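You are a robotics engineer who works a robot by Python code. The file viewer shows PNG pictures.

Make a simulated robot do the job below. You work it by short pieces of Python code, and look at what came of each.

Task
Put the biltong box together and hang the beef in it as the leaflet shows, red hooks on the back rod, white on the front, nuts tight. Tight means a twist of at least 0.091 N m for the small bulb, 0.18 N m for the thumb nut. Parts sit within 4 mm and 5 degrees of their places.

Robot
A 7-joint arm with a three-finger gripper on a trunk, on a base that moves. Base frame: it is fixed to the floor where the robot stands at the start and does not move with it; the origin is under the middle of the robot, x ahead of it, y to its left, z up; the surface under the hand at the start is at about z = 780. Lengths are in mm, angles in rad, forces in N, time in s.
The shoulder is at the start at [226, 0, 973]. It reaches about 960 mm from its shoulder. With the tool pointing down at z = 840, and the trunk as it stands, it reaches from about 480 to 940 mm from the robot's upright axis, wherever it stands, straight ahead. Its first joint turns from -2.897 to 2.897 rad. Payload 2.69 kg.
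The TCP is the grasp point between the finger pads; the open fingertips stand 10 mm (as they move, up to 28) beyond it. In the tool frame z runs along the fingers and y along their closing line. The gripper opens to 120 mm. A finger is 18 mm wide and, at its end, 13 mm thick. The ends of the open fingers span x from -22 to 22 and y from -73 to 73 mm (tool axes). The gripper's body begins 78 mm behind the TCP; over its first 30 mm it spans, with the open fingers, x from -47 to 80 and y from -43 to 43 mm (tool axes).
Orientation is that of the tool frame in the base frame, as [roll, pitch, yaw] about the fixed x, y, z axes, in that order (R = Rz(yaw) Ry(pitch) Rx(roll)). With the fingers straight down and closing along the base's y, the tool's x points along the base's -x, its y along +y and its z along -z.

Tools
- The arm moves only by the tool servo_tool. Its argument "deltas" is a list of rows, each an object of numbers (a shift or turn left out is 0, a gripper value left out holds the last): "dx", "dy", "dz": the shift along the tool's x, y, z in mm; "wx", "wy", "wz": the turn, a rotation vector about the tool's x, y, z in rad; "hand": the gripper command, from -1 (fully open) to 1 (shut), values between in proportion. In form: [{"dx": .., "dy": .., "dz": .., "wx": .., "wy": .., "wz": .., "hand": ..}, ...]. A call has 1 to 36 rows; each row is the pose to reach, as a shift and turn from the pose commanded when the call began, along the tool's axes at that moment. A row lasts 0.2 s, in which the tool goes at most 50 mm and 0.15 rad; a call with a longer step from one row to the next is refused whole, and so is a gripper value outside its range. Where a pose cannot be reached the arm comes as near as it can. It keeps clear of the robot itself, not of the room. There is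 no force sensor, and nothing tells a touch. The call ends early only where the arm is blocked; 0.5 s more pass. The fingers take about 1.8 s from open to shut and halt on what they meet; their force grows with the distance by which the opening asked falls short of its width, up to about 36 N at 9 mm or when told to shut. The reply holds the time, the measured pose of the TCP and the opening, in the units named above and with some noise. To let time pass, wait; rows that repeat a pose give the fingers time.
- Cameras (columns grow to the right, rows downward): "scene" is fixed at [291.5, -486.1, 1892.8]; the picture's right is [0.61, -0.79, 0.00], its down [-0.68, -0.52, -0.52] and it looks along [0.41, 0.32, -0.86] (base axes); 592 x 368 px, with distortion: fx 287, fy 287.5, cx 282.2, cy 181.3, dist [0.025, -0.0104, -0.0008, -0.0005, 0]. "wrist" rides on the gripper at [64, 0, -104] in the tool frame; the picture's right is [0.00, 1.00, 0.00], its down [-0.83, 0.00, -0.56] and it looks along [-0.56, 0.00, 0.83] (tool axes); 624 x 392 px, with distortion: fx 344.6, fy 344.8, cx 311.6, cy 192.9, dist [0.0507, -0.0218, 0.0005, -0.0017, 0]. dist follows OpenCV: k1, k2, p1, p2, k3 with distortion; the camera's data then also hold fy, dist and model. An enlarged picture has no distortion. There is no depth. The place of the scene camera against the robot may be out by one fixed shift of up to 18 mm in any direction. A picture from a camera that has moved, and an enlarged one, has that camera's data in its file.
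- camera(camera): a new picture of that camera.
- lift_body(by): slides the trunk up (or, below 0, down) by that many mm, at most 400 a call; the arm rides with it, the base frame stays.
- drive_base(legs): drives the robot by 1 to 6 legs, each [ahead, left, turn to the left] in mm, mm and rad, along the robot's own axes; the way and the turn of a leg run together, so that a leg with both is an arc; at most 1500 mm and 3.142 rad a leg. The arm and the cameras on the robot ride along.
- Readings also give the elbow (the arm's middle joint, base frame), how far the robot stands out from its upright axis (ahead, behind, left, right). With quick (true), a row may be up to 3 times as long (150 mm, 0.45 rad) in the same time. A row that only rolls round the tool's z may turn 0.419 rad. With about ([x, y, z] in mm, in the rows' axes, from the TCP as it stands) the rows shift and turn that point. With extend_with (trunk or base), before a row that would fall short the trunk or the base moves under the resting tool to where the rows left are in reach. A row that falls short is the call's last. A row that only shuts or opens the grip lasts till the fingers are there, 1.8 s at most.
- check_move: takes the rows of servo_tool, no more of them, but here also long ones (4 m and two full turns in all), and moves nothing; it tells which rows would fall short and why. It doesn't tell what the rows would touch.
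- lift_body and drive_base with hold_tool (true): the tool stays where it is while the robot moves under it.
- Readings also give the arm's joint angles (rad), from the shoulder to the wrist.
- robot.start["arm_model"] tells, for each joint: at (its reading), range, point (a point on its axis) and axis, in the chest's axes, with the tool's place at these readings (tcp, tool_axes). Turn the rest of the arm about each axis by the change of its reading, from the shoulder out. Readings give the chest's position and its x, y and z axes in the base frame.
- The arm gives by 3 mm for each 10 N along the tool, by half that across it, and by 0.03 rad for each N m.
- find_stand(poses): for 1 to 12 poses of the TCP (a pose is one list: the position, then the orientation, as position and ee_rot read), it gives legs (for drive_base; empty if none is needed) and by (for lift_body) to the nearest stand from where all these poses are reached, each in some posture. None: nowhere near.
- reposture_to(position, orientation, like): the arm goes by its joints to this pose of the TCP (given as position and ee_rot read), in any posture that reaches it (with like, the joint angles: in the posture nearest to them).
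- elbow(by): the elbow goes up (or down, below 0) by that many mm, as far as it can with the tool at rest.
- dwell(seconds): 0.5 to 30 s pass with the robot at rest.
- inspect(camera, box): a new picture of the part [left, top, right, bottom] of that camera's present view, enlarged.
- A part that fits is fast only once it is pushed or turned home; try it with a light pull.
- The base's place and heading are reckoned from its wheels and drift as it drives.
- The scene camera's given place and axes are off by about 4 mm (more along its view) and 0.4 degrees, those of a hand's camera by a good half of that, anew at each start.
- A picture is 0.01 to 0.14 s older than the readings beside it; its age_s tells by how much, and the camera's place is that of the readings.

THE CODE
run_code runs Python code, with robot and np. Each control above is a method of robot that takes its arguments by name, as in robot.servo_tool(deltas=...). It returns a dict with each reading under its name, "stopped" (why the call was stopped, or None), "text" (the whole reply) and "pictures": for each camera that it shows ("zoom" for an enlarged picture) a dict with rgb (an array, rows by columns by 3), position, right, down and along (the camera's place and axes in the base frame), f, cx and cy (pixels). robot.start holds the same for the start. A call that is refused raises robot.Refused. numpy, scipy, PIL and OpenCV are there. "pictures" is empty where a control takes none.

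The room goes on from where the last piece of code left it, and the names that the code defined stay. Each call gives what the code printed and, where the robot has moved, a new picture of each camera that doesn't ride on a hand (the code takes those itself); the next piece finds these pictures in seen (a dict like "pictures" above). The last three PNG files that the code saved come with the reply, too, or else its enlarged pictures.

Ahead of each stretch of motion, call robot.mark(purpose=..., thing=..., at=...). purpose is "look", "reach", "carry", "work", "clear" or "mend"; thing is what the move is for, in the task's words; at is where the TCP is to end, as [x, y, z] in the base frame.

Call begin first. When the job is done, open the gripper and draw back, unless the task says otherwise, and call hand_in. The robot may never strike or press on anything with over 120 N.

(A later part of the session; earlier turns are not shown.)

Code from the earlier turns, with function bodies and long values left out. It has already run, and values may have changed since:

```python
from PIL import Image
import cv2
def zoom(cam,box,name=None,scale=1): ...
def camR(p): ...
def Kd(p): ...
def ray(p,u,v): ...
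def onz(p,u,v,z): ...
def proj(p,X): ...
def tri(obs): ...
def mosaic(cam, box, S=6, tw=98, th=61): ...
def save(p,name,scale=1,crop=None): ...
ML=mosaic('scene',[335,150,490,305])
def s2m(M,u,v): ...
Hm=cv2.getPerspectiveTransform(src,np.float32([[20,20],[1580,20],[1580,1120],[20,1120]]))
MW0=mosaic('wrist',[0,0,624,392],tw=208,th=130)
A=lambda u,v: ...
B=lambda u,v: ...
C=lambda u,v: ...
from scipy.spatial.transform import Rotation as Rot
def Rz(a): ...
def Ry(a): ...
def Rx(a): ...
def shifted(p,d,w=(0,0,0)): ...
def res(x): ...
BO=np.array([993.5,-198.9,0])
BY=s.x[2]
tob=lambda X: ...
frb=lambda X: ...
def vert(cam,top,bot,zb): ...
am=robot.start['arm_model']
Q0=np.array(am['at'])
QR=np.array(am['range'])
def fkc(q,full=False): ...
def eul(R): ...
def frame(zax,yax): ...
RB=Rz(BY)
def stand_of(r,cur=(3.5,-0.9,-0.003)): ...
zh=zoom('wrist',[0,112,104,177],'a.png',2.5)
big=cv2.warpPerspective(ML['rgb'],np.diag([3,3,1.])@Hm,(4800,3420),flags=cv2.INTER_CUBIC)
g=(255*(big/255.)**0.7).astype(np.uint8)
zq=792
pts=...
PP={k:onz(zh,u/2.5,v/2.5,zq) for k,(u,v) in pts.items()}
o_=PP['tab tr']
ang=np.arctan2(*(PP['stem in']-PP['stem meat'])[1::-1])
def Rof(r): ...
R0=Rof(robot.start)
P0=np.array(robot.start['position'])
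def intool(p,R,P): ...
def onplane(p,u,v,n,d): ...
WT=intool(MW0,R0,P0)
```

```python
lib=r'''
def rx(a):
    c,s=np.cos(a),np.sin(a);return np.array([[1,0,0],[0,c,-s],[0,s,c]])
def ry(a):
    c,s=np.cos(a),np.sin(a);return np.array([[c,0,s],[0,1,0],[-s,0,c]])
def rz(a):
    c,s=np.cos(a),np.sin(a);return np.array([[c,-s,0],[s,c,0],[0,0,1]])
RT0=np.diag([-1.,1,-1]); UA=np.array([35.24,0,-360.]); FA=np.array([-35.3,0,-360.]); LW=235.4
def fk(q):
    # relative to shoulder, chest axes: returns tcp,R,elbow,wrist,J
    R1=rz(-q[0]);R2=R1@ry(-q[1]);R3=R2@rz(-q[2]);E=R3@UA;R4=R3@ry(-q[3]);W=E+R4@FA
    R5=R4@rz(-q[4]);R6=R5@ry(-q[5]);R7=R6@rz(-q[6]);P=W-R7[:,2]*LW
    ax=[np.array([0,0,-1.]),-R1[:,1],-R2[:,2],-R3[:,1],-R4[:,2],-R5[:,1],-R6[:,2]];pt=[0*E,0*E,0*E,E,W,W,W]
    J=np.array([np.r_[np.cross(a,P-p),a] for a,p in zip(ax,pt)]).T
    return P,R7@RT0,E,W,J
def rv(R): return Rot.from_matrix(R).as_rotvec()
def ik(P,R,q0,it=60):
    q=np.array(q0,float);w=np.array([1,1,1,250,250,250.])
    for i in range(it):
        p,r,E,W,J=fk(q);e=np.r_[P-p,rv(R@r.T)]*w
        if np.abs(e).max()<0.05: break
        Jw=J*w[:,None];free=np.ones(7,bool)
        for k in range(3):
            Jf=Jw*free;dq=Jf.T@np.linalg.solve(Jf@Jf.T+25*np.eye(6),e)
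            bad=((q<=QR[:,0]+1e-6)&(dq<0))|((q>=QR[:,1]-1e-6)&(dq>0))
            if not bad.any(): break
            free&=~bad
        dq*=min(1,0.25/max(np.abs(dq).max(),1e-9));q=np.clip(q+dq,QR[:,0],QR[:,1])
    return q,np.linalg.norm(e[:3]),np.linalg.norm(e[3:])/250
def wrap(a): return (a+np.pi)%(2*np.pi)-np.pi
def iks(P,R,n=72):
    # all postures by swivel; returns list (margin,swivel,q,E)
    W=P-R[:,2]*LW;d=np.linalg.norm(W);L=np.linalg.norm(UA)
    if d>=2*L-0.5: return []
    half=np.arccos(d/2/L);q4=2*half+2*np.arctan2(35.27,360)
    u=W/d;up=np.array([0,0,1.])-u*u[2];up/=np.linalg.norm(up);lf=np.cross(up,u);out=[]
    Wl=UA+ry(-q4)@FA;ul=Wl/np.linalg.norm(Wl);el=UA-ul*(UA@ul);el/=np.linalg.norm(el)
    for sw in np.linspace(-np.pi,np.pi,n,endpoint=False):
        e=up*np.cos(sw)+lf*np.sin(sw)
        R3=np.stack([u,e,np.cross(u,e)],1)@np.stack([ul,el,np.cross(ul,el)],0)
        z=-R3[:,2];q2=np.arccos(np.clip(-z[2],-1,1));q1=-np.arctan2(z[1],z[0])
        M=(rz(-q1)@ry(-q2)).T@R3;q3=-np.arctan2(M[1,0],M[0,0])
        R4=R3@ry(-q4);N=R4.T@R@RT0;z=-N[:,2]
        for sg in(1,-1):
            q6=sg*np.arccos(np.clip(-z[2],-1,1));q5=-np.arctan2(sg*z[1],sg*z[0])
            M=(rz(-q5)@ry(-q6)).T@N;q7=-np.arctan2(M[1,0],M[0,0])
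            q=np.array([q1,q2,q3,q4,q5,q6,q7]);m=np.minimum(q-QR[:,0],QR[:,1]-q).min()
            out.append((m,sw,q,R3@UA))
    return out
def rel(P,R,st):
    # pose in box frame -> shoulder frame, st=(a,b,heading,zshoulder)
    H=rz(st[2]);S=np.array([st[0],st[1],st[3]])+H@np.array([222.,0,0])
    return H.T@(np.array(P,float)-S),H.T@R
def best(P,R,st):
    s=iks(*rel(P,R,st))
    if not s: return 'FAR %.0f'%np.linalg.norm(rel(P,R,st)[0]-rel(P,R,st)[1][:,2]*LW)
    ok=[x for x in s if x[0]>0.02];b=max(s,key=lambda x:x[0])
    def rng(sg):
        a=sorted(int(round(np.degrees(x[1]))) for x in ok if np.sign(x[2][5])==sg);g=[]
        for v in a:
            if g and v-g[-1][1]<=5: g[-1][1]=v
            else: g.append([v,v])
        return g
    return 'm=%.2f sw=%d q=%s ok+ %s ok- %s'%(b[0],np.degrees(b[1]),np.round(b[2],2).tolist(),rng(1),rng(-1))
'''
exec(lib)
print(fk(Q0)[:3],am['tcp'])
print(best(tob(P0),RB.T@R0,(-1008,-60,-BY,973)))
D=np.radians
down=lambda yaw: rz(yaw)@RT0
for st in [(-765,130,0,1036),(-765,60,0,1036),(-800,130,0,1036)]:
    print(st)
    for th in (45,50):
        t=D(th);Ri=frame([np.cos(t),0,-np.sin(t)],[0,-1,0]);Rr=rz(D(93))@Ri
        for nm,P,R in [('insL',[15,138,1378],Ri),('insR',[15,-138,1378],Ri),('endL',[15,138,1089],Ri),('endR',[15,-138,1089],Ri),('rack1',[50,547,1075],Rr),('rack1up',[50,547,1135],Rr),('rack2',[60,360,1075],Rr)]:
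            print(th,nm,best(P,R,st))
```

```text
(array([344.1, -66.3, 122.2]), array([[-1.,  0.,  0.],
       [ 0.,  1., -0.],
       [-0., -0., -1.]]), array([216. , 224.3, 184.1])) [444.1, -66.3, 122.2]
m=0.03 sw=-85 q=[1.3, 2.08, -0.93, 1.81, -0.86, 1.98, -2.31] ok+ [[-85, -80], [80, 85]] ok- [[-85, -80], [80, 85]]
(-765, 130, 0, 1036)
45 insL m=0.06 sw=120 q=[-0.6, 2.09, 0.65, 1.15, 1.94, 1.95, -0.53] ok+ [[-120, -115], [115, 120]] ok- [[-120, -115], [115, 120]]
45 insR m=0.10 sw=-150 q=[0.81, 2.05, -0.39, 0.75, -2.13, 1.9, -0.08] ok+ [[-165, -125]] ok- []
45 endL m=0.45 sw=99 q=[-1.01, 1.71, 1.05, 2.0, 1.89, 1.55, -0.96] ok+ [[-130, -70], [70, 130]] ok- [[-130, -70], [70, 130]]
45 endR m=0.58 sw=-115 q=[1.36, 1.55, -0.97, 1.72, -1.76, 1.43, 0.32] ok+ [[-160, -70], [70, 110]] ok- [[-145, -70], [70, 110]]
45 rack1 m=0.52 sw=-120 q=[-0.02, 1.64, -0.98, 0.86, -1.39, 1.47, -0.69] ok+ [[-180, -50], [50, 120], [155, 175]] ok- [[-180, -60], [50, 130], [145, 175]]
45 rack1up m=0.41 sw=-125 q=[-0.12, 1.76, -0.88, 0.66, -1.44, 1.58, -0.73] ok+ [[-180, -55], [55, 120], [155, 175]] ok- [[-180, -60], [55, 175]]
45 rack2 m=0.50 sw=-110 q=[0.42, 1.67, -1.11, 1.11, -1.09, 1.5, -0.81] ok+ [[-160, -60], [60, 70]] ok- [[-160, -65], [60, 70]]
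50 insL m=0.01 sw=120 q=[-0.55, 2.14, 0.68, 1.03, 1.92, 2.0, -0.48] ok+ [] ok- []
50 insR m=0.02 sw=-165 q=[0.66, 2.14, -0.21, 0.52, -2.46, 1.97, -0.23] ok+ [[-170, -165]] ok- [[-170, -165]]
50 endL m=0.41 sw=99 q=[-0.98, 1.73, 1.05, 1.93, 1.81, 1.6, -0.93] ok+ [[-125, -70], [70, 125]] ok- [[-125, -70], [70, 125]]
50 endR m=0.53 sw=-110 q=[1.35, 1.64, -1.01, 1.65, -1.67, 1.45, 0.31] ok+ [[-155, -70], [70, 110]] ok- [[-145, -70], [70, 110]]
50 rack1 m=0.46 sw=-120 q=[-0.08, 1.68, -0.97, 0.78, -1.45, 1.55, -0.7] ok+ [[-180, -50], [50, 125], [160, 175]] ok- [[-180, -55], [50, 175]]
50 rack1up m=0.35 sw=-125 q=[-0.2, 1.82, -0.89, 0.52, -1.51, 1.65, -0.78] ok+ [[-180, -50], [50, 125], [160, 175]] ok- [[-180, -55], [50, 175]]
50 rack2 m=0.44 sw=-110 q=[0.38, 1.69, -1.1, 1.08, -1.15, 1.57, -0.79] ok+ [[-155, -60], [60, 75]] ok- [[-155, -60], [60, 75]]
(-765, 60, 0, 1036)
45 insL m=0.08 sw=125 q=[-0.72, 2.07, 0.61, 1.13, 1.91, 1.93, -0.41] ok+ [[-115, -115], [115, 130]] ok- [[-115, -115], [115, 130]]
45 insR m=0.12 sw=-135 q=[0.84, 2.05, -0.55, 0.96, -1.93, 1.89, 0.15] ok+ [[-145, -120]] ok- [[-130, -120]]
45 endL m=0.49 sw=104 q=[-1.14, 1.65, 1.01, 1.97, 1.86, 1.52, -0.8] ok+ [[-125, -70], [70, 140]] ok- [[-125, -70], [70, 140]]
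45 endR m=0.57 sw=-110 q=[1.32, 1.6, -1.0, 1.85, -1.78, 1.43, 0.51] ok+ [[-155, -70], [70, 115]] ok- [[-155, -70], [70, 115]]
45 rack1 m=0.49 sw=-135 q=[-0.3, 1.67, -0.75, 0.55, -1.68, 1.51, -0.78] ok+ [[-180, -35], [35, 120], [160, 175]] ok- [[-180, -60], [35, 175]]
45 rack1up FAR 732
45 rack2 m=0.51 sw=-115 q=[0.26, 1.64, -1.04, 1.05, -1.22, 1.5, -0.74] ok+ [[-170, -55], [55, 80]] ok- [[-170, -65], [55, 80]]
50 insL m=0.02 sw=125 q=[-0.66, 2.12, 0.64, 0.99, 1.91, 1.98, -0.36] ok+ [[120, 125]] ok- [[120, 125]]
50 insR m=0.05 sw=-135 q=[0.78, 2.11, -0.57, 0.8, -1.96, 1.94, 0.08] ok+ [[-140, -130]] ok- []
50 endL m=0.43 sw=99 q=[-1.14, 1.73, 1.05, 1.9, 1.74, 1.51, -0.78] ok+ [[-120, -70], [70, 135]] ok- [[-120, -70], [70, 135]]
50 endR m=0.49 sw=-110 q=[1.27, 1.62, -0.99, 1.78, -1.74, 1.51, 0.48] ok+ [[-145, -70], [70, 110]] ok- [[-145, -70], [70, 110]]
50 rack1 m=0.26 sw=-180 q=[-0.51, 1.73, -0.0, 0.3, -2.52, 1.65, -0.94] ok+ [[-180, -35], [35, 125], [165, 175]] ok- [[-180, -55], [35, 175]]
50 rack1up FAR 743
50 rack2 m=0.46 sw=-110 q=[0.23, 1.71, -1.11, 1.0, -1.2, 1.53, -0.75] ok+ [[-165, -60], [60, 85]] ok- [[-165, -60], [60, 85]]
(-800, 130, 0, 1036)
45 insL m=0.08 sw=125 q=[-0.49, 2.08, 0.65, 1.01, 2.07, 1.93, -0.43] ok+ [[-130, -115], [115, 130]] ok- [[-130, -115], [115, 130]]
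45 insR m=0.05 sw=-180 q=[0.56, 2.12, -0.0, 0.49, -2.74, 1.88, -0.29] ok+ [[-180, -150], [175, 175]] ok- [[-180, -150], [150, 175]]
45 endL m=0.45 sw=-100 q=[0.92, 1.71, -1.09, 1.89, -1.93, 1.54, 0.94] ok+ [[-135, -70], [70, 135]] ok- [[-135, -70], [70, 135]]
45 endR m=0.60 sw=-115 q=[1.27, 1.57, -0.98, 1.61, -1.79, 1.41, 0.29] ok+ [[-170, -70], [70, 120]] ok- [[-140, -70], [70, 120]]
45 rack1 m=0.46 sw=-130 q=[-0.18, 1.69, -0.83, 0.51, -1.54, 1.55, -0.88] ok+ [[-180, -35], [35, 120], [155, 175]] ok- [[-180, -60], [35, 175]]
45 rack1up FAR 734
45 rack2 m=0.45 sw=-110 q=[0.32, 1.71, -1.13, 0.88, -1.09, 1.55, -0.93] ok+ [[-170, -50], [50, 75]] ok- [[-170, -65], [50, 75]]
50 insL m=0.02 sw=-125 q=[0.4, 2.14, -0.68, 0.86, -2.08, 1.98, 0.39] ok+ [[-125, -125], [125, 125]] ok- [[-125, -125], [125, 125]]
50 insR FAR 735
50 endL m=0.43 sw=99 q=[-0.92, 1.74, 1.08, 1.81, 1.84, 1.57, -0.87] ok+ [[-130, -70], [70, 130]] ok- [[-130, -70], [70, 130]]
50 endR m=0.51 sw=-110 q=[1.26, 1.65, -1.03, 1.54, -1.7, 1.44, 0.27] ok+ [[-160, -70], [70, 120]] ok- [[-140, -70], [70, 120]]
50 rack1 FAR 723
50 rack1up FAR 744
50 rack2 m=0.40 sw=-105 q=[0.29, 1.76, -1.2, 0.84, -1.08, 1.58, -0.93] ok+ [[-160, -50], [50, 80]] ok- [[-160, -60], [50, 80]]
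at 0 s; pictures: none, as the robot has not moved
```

```python
lib2=r'''
from scipy.spatial.transform import Slerp
from scipy.ndimage import gaussian_filter1d
class St: pass
G=St(); G.log=[]
def upd(r,quiet=False):
    G.r=r;G.P=np.array(r['position'],float);G.R=Rof(r);G.q=np.array(r['joint angles']);G.w=r['grip_width']
    G.chest=np.array(r['chest position']);G.CA=np.array(r['chest axes']).T;G.base=r['robot x, y, heading'];G.t=r['time_s'];G.E=np.array(r['elbow'])
def tob(X): return rz(-G.BY)@(np.array(X,float)-G.BO)
def frb(X): return rz(G.BY)@np.array(X,float)+G.BO
def RBm(): return rz(G.BY)
def hv(w): return float(np.clip(1-w/60.,-1,1))
def show(tag=''):
    e=G.P-G.cP;er=rv(G.R@G.cR.T)
    print('%s t=%.1f tcp(box) %s err %s rerr(mrad) %s w=%.1f q=%s E %s chestz %.0f stop=%s'%(tag,G.t,np.round(tob(G.P),1),np.round(RBm().T@e,1),np.round(RBm().T@er*1000,1),G.w,np.round(G.q,2).tolist(),np.round(tob(G.E)),G.chest[2],G.r['stopped']))
def cur(): return tob(G.cP),RBm().T@G.cR
def plan(wps,v=42,om=0.125,blend=25,start=None,ease=2.0):
    # wps: list of (P,R[,opening]) in box frame. returns list of (P,R,hand)
    P0_,R0_=start if start is not None else cur()
    Ps=[np.array(P0_,float)];Rs=[R0_];Hs=[G.h]
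    for w in wps:
        Ps.append(np.array(w[0],float));Rs.append(w[1] if w[1] is not None else Rs[-1]);Hs.append(hv(w[2]) if len(w)>2 and w[2] is not None else Hs[-1])
    seg=[]
    for i in range(len(Ps)-1):
        d=rv(Rs[i].T@Rs[i+1]);seg.append(max(np.linalg.norm(Ps[i+1]-Ps[i])/v,np.linalg.norm(d)/om,1e-3))
    s=np.r_[0,np.cumsum(seg)];N=max(int(s[-1]*60),30);u=np.linspace(0,s[-1],N)
    P=np.stack([np.interp(u,s,np.array(Ps)[:,k]) for k in range(3)],1)
    Q=Slerp(s,Rot.from_matrix(np.array(Rs)))(u).as_quat()
    for i in range(1,N):
        if Q[i]@Q[i-1]<0: Q[i]*=-1
    Hh=np.interp(u,s,Hs)
    sig=blend/v/2/(u[1]-u[0])
    if len(Ps)>2 and sig>0.5:
        def sm(X):
            n=min(int(4*sig)+1,N-1);Y=np.vstack([2*X[0]-X[n:0:-1],X,2*X[-1]-X[-2:-n-2:-1]]);return gaussian_filter1d(Y,sig,axis=0,mode='nearest')[n:-n]
        P=sm(P);Q=sm(Q)
    L=s[-1];n=int(np.ceil(L+ease)) if L>ease else int(np.ceil(2*np.sqrt(L*ease)))
    n=max(n,1);ta=min(ease,n/2);tt=np.linspace(0,n,n*50+1);vel=np.minimum(1,np.minimum(tt,n-tt)/ta)+1e-6;pos=np.r_[0,np.cumsum((vel[1:]+vel[:-1]))];pos*=L/pos[-1]
    out=[]
    for k in range(1,n+1):
        x=pos[k*50];p=np.array([np.interp(x,u,P[:,j]) for j in range(3)]);qq=np.array([np.interp(x,u,Q[:,j]) for j in range(4)])
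        out.append((p,Rot.from_quat(qq).as_matrix(),float(np.interp(x,u,Hh))))
    out[-1]=(Ps[-1],Rs[-1],Hs[-1])
    return out
def torows(path):
    P0_,R0_=cur();rows=[]
    for p,R,h in path:
        d=R0_.T@(p-P0_);w=rv(R0_.T@R)
        rows.append(dict(dx=float(d[0]),dy=float(d[1]),dz=float(d[2]),wx=float(w[0]),wy=float(w[1]),wz=float(w[2]),hand=float(h)))
    return rows
def run(path,tag='',**kw):
    for i in range(0,len(path),36):
        ch=path[i:i+36];r=robot.servo_tool(deltas=torows(ch),**kw);upd(r)
        G.cP=frb(ch[-1][0]);G.cR=RBm()@ch[-1][1];G.h=ch[-1][2]
        G.log.append((G.cP.copy(),G.cR.copy(),G.P.copy(),G.R.copy(),G.q.copy(),G.chest.copy(),G.w,G.h))
        if r['stopped']:
            print('STOPPED',r['text']);show(tag);return False
    G.pic=r['pictures'];show(tag);return True
def go(wps,tag='',**kw): return run(plan(wps,**kw),tag)
def grip(w,tag='grip'):
    p,R=cur();return run([(p,R,hv(w))],tag)
def chk(path):
    idx=np.unique(np.linspace(0,len(path)-1,min(36,len(path))).round().astype(int))
    r=robot.check_move(deltas=torows([path[i] for i in idx]));print('check:',r['text']);return r
def shoulder(): return tob(G.chest+G.CA@[100,0,0])
def heading(): return G.base[2]-G.BY
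def segbox(a,b,lo,hi):
    t=np.linspace(0,1,25)[:,None];p=a+(b-a)*t;return np.linalg.norm(np.maximum(np.maximum(lo-p,p-hi),0),axis=1).min()
def simq(path,q=None,S=None,H=None,obst=None,verbose=True):
    q=G.q.copy() if q is None else np.array(q);S=shoulder() if S is None else S;H=rz(heading()) if H is None else H;res=[]
    for p,R,h in path:
        q,ep,er=ik(H.T@(p-S),H.T@R,q);_,_,E,W,_=fk(q);E=S+H@E;W=S+H@W
        cl=min((segbox(E,W,np.array(lo),np.array(hi)),k) for k,(lo,hi) in (obst or OBST).items())
        res.append((q,ep,er,E,W,cl,np.minimum(q-QR[:,0],QR[:,1]-q)))
    if verbose:
        i=int(np.argmin([x[5][0] for x in res]));m=np.array([x[6] for x in res])
        print('sim: rows',len(path),'maxerr %.1f %.3f'%(max(x[1] for x in res),max(x[2] for x in res)),'forearm axis clear %.0f %s row %d'%(*res[i][5],i),'margins',np.round(m.min(0),2).tolist(),'q',np.round(q,2).tolist(),'E',np.round(res[-1][3]))
    return res
OBST={'FL':([-100,125,780],[-75,150,1104]),'FR':([-100,-150,780],[-75,-125,1084]),'BL':([75,125,780],[100,150,1084]),'BR':([75,-150,780],[100,-125,1104]),'rack':([40,260,780],[145,615,1072])}
def leg_to(a,b,hd=0):
    X=frb([a,b,0]);x,y,h=G.base;d=(rz(-h)@(X-[x,y,0]))[:2];tu=wrap(G.BY+hd-h)
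    if abs(tu)>1e-6: d=np.linalg.solve(np.array([[np.sin(tu),-(1-np.cos(tu))],[1-np.cos(tu),np.sin(tu)]])/tu,d)
    return [float(d[0]),float(d[1]),float(tu)]
def resync(r): upd(r);G.cP=G.P.copy();G.cR=G.R.copy()
'''
exec(lib2)
G.BO=BO.copy();G.BY=BY;resync(robot.start);G.h=-1.
for st in [(-762,80,0,1036),(-762,110,0,1036)]:
    print(st)
    print('bulb',best([-85,278,840],down(0),st));print('sock',best([0,0,847],down(0),st));print('tray',best([-108,485,825],down(0),st))
    for th in (38,):
        t=D(th);Ri=frame([np.cos(t),0,-np.sin(t)],[0,-1,0]);Rr=rz(D(93))@Ri
        for nm,P,R in [('insL',[20,138,1380],Ri),('insR',[20,-138,1380],Ri),('endL',[20,138,1091],Ri),('endR',[20,-138,1091],Ri),('rack1',[50,552,1077],Rr),('rack1up',[50,552,1137],Rr),('rack2',[60,365,1077],Rr)]:
            print(th,nm,best(P,R,st))
print(leg_to(-762,80))
```

```text
(-762, 80, 0, 1036)
bulb m=0.46 sw=-85 q=[0.5, 1.69, -1.56, 1.82, -1.45, 1.55, -1.83] ok+ [[-115, -55], [55, 115]] ok- [[-115, -55], [55, 115]]
sock m=0.44 sw=-85 q=[0.96, 1.69, -1.57, 1.62, -1.45, 1.57, -2.48] ok+ [[-115, -50], [50, 115]] ok- [[-115, -50], [50, 115]]
tray m=0.46 sw=-85 q=[-0.04, 1.66, -1.61, 1.42, -1.48, 1.55, -1.68] ok+ [[-125, -40], [40, 50]] ok- [[-125, -40], [40, 125]]
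38 insL m=0.14 sw=125 q=[-0.73, 2.01, 0.59, 1.29, 1.97, 1.86, -0.49] ok+ [[-120, -105], [105, 135]] ok- [[-120, -105], [105, 135]]
38 insR m=0.20 sw=-140 q=[0.89, 1.96, -0.48, 1.08, -1.97, 1.81, 0.15] ok+ [[-160, -110], [110, 115]] ok- [[-135, -110], [110, 115]]
38 endL m=0.50 sw=104 q=[-1.13, 1.61, 1.03, 2.07, 1.99, 1.47, -0.88] ok+ [[-130, -70], [70, 145]] ok- [[-130, -70], [70, 145]]
38 endR m=0.65 sw=-115 q=[1.36, 1.5, -0.97, 1.9, -1.87, 1.36, 0.47] ok+ [[-165, -70], [70, 115]] ok- [[-155, -70], [70, 115]]
38 rack1 m=0.59 sw=-130 q=[-0.14, 1.58, -0.83, 0.8, -1.5, 1.41, -0.71] ok+ [[-180, -40], [40, 115], [150, 175]] ok- [[-180, -65], [40, 175]]
38 rack1up m=0.47 sw=-140 q=[-0.25, 1.69, -0.65, 0.6, -1.64, 1.52, -0.75] ok+ [[-180, -45], [45, 115], [150, 175]] ok- [[-180, -65], [45, 175]]
38 rack2 m=0.57 sw=-115 q=[0.35, 1.6, -1.05, 1.13, -1.12, 1.41, -0.77] ok+ [[-175, -55], [55, 75]] ok- [[-175, -70], [55, 75]]
(-762, 110, 0, 1036)
bulb m=0.46 sw=-85 q=[0.58, 1.69, -1.56, 1.86, -1.45, 1.55, -1.86] ok+ [[-115, -55], [55, 115]] ok- [[-115, -55], [55, 115]]
sock m=0.44 sw=-85 q=[1.0, 1.69, -1.57, 1.6, -1.45, 1.57, -2.55] ok+ [[-115, -50], [50, 115]] ok- [[-115, -50], [50, 115]]
tray m=0.47 sw=-85 q=[0.04, 1.66, -1.61, 1.51, -1.48, 1.54, -1.67] ok+ [[-120, -45]] ok- [[-120, -45], [45, 120]]
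38 insL m=0.13 sw=120 q=[-0.7, 2.04, 0.63, 1.3, 1.95, 1.85, -0.55] ok+ [[-125, -105], [105, 130]] ok- [[-125, -105], [105, 130]]
38 insR m=0.19 sw=-140 q=[0.93, 1.97, -0.49, 1.01, -1.94, 1.78, 0.09] ok+ [[-170, -110], [110, 115]] ok- [[110, 115]]
38 endL m=0.49 sw=99 q=[-1.1, 1.68, 1.06, 2.08, 1.98, 1.45, -0.97] ok+ [[-135, -70], [70, 140]] ok- [[-135, -70], [70, 140]]
38 endR m=0.65 sw=-115 q=[1.39, 1.51, -0.98, 1.84, -1.83, 1.32, 0.39] ok+ [[-170, -70], [70, 115]] ok- [[-150, -70], [70, 115]]
38 rack1 m=0.59 sw=-125 q=[-0.04, 1.58, -0.91, 0.91, -1.41, 1.39, -0.69] ok+ [[-180, -50], [50, 115], [150, 175]] ok- [[-180, -65], [50, 175]]
38 rack1up m=0.49 sw=-135 q=[-0.15, 1.66, -0.73, 0.74, -1.54, 1.52, -0.71] ok+ [[-180, -55], [55, 115], [150, 175]] ok- [[-180, -65], [55, 175]]
38 rack2 m=0.57 sw=-115 q=[0.41, 1.59, -1.05, 1.16, -1.09, 1.43, -0.79] ok+ [[-175, -60], [60, 70]] ok- [[-175, -70], [60, 70]]
[262.2976943455624, 108.23607674058681, -0.25407628131529414]
at 0 s; pictures: none, as the robot has not moved
```

```python
def clear_table(P,R,st,sws=(55,70,85,100,115)):
    S=np.array([st[0],st[1],st[3]])+rz(st[2])@np.array([222.,0,0]);p,r=rel(P,R,st);out=[]
    for m,sw,q,E in iks(p,r):
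        if round(np.degrees(sw)) in sws and q[5]>0:
            Eb=S+rz(st[2])@E;W=np.array(P)-R[:,2]*LW
            c=min((segbox(Eb,W,np.array(lo),np.array(hi)),k) for k,(lo,hi) in OBST.items())
            out.append('%d: m%.2f %s%.0f'%(round(np.degrees(sw)),np.minimum(q-QR[:,0],QR[:,1]-q)[:6].min(),c[1],c[0]))
    return out
for b_ in (-80,-130,-180):
    st=(-762,b_,0,1036);print(st)
    print('bulb',clear_table([-85,278,840],down(0),st));print('sock',clear_table([0,0,847],down(0),st))
    Rl=rx(D(15))@down(D(90));print(Rl[:,2])
    print('traypick',clear_table([-108,480,825],Rl,st));print('trayplace',clear_table([0,-5,890],Rl,st))
    t=D(38);Ri=frame([np.cos(t),0,-np.sin(t)],[0,-1,0]);Rr=rz(D(93))@Ri
    print('rack2',clear_table([60,365,1077],Rr,st),clear_table([60,365,1137],Rr,st));print('insR',clear_table([20,-138,1380],Ri,st,(100,110,120,130)))
```

```text
(-762, -80, 0, 1036)
bulb ['55: m0.14 FL125', '70: m0.31 rack125', '85: m0.44 rack125', '100: m0.27 rack125', '115: m0.10 rack125']
sock ['55: m0.10 FL73', '70: m0.28 FL58', '85: m0.44 FL53', '100: m0.25 FL52', '115: m0.06 FL57']
[ 0.   0.3 -1. ]
traypick ['55: m0.28 rack148', '70: m0.40 rack148', '85: m0.53 rack148', '100: m0.42 rack148', '115: m0.31 rack148']
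trayplace ['55: m0.05 BR96', '70: m0.24 BR96', '85: m0.21 FL84', '100: m0.02 FL82', '115: m-0.16 FL87']
rack2 ['55: m0.11 FL103', '70: m0.20 FL91', '85: m0.25 FL77', '100: m0.18 FL62', '115: m0.03 FL46'] ['55: m0.07 FL134', '70: m0.15 FL124', '85: m0.23 FL113', '100: m0.21 FL100', '115: m0.03 FL88']
insR ['100: m-0.01 FL259', '110: m0.06 FL233', '120: m0.06 FL213', '130: m-0.03 FL201']
(-762, -130, 0, 1036)
bulb ['55: m0.18 FL120', '70: m0.33 FL122', '85: m0.44 FL124', '100: m0.28 FL124', '115: m0.12 FL122']
sock ['55: m0.11 FL86', '70: m0.29 FL74', '85: m0.44 FL69', '100: m0.25 FL68', '115: m0.07 FL73']
[ 0.   0.3 -1. ]
traypick ['55: m0.37 rack148', '70: m0.45 rack148', '85: m0.54 rack148', '100: m0.49 rack148', '115: m0.41 rack148']
trayplace ['55: m0.06 FR96', '70: m0.24 BR96', '85: m0.23 FR96', '100: m0.05 FR95', '115: m-0.13 FR92']
rack2 ['55: m0.17 FL91', '70: m0.24 FL82', '85: m0.31 FL72', '100: m0.30 FL62', '115: m0.04 FL51'] []
insR ['100: m-0.01 FL282', '110: m0.06 FL254', '120: m0.11 FL232', '130: m0.02 FL217']
(-762, -180, 0, 1036)
bulb ['55: m0.23 FL112', '70: m0.36 FL115', '85: m0.43 FL117', '100: m0.29 FL116', '115: m0.16 FL115']
sock ['55: m0.12 FL100', '70: m0.30 FL90', '85: m0.44 FL85', '100: m0.26 FL85', '115: m0.08 FL89']
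[ 0.   0.3 -1. ]
traypick []
trayplace ['55: m0.06 FR93', '70: m0.24 FR93', '85: m0.25 FR93', '100: m0.07 FR91', '115: m-0.10 FR88']
rack2 [] []
insR ['100: m-0.01 FL308', '110: m0.06 FL280', '120: m0.13 FL256', '130: m0.08 FL240']
at 0 s; pictures: none, as the robot has not moved
```

```python
robot.mark(purpose='reach',thing='small bulb',at=[float(v) for v in frb([-85,278,845])])
r=robot.lift_body(by=63);resync(r);show('lift');print(r['text'])
lg=leg_to(-764,-135);print(lg)
r=robot.drive_base(legs=[lg]);resync(r);show('drive');print(r['text'])
print(tob([G.base[0],G.base[1],0]),np.degrees(heading()))
VIEWS={}
def wmos(name,box=(0,0,624,392),tw=208,th=130):
    M=mosaic('wrist',list(box),tw=tw,th=th);M['P']=G.P.copy();M['R']=G.R.copy();M['cP']=G.cP.copy();M['cR']=G.cR.copy();VIEWS[name]=M;return M
M=wmos('v1');save(M,'a.png')
np.set_printoptions(precision=4);print(G.R.T@(M['position']-G.P),G.R.T@camR(M).T);np.set_printoptions(precision=1)
```

```text
lift t=1.4 tcp(box) [-442.1   21.4 1157.7] err [0. 0. 0.] rerr(mrad) [0. 0. 0.] w=119.9 q=[-0.89, 2.04, 0.91, 1.81, 0.88, 2.01, 1.9] E [-641.  268. 1218.] chestz 1036 stop=None
time_s: 1.4
position: [571.4, -65.8, 1157.7]
ee_rot: [3.141, -0.001, -3.141]
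grip_width: 119.9
joint angles: [-0.894, 2.044, 0.906, 1.81, 0.885, 2.009, 1.901]
elbow: [441.8, 223.2, 1218.2]
trunk travel left (down, up): [-613.0, 0.0]
robot x, y, heading: [3.5, -0.9, -0.003]
stands out: [618.0, 306.0, 306.0, 306.0]
chest position: [126.3, 0.5, 1035.6]
chest axes: [[1.0, 0.0, -0.0002], [0.0, 1.0, 0.0], [0.0002, 0.0, 1.0]]
[232.99526482398994, -105.35199459725932, -0.25407628131529414]
drive t=3.5 tcp(box) [-198.9 -202.3 1157.8] err [0. 0. 0.] rerr(mrad) [0. 0. 0.] w=119.9 q=[-0.89, 2.05, 0.91, 1.81, 0.88, 2.01, 1.9] E [-325.   88. 1220.] chestz 1036 stop=None
time_s: 3.5
position: [749.7, -344.0, 1157.8]
ee_rot: [-3.14, 0.0, 2.881]
grip_width: 119.9
joint angles: [-0.894, 2.046, 0.906, 1.808, 0.885, 2.011, 1.901]
elbow: [701.2, -31.2, 1220.1]
trunk travel left (down, up): [-613.0, 0.0]
robot x, y, heading: [213.4, -128.4, -0.26]
stands out: [618.0, 306.0, 306.0, 306.0]
chest position: [338.4, -165.7, 1035.5]
chest axes: [[0.9664, -0.2571, -0.0004], [0.2571, 0.9664, 0.0], [0.0003, -0.0001, 1.0]]
[-772.4 -130.2    0. ] -0.16751674111718642
[  61.3044   -1.1933 -102.4982] [[ 0.0049 -0.831  -0.5563]
 [ 1.      0.0042  0.0025]
 [ 0.0004 -0.5563  0.831 ]]
at 3 s; pictures: scene, a.png
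```

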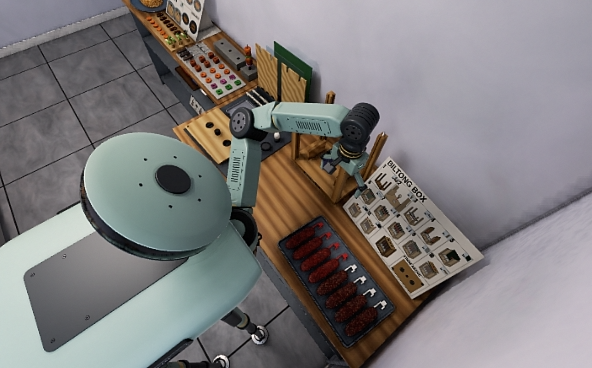

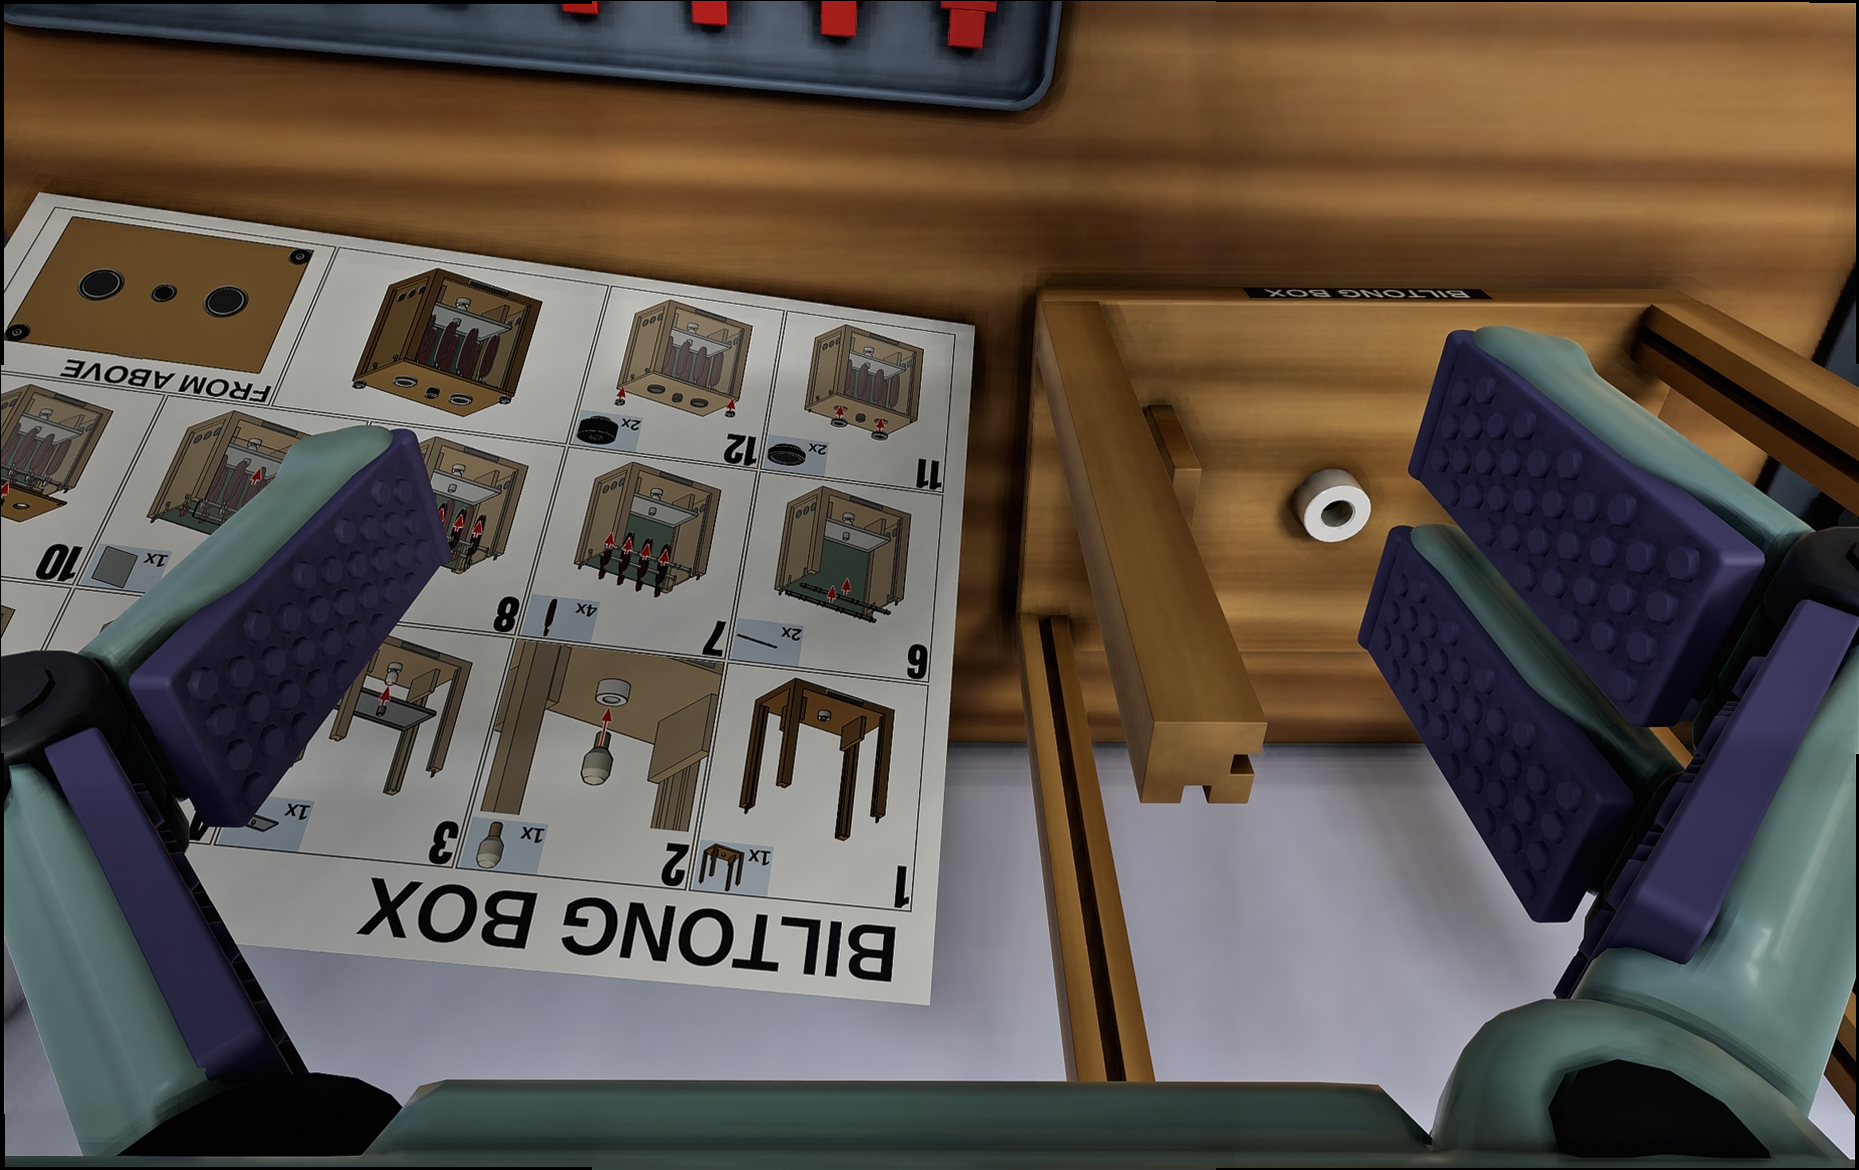

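```python
def tile(zs,name,cols=2,scale=1,gam=1):
    ims=[np.array(Image.fromarray(z['rgb'] if isinstance(z,dict) else z)) for z in zs]
    h=max(i.shape[0] for i in ims);w=max(i.shape[1] for i in ims);rows=(len(ims)+cols-1)//cols
    out=np.zeros((h*rows,w*cols,3),np.uint8)
    for k,i in enumerate(ims): out[(k//cols)*h:(k//cols)*h+i.shape[0],(k%cols)*w:(k%cols)*w+i.shape[1]]=i
    out=(255*(out/255.)**gam).astype(np.uint8);save(out,name,scale)
z7=zoom('wrist',[175,150,275,218]);save(z7['rgb'][::-1,::-1].copy(),'a.png',2.6)
zf=zoom('wrist',[105,84,205,150]);save((255*(zf['rgb'][::-1,::-1]/255.)**0.7).astype(np.uint8),'b.png',2.6)
zp=zoom('wrist',[355,222,459,287],'c.png',2.5)
```

```text
at 3 s; pictures: a.png, b.png, c.png
```

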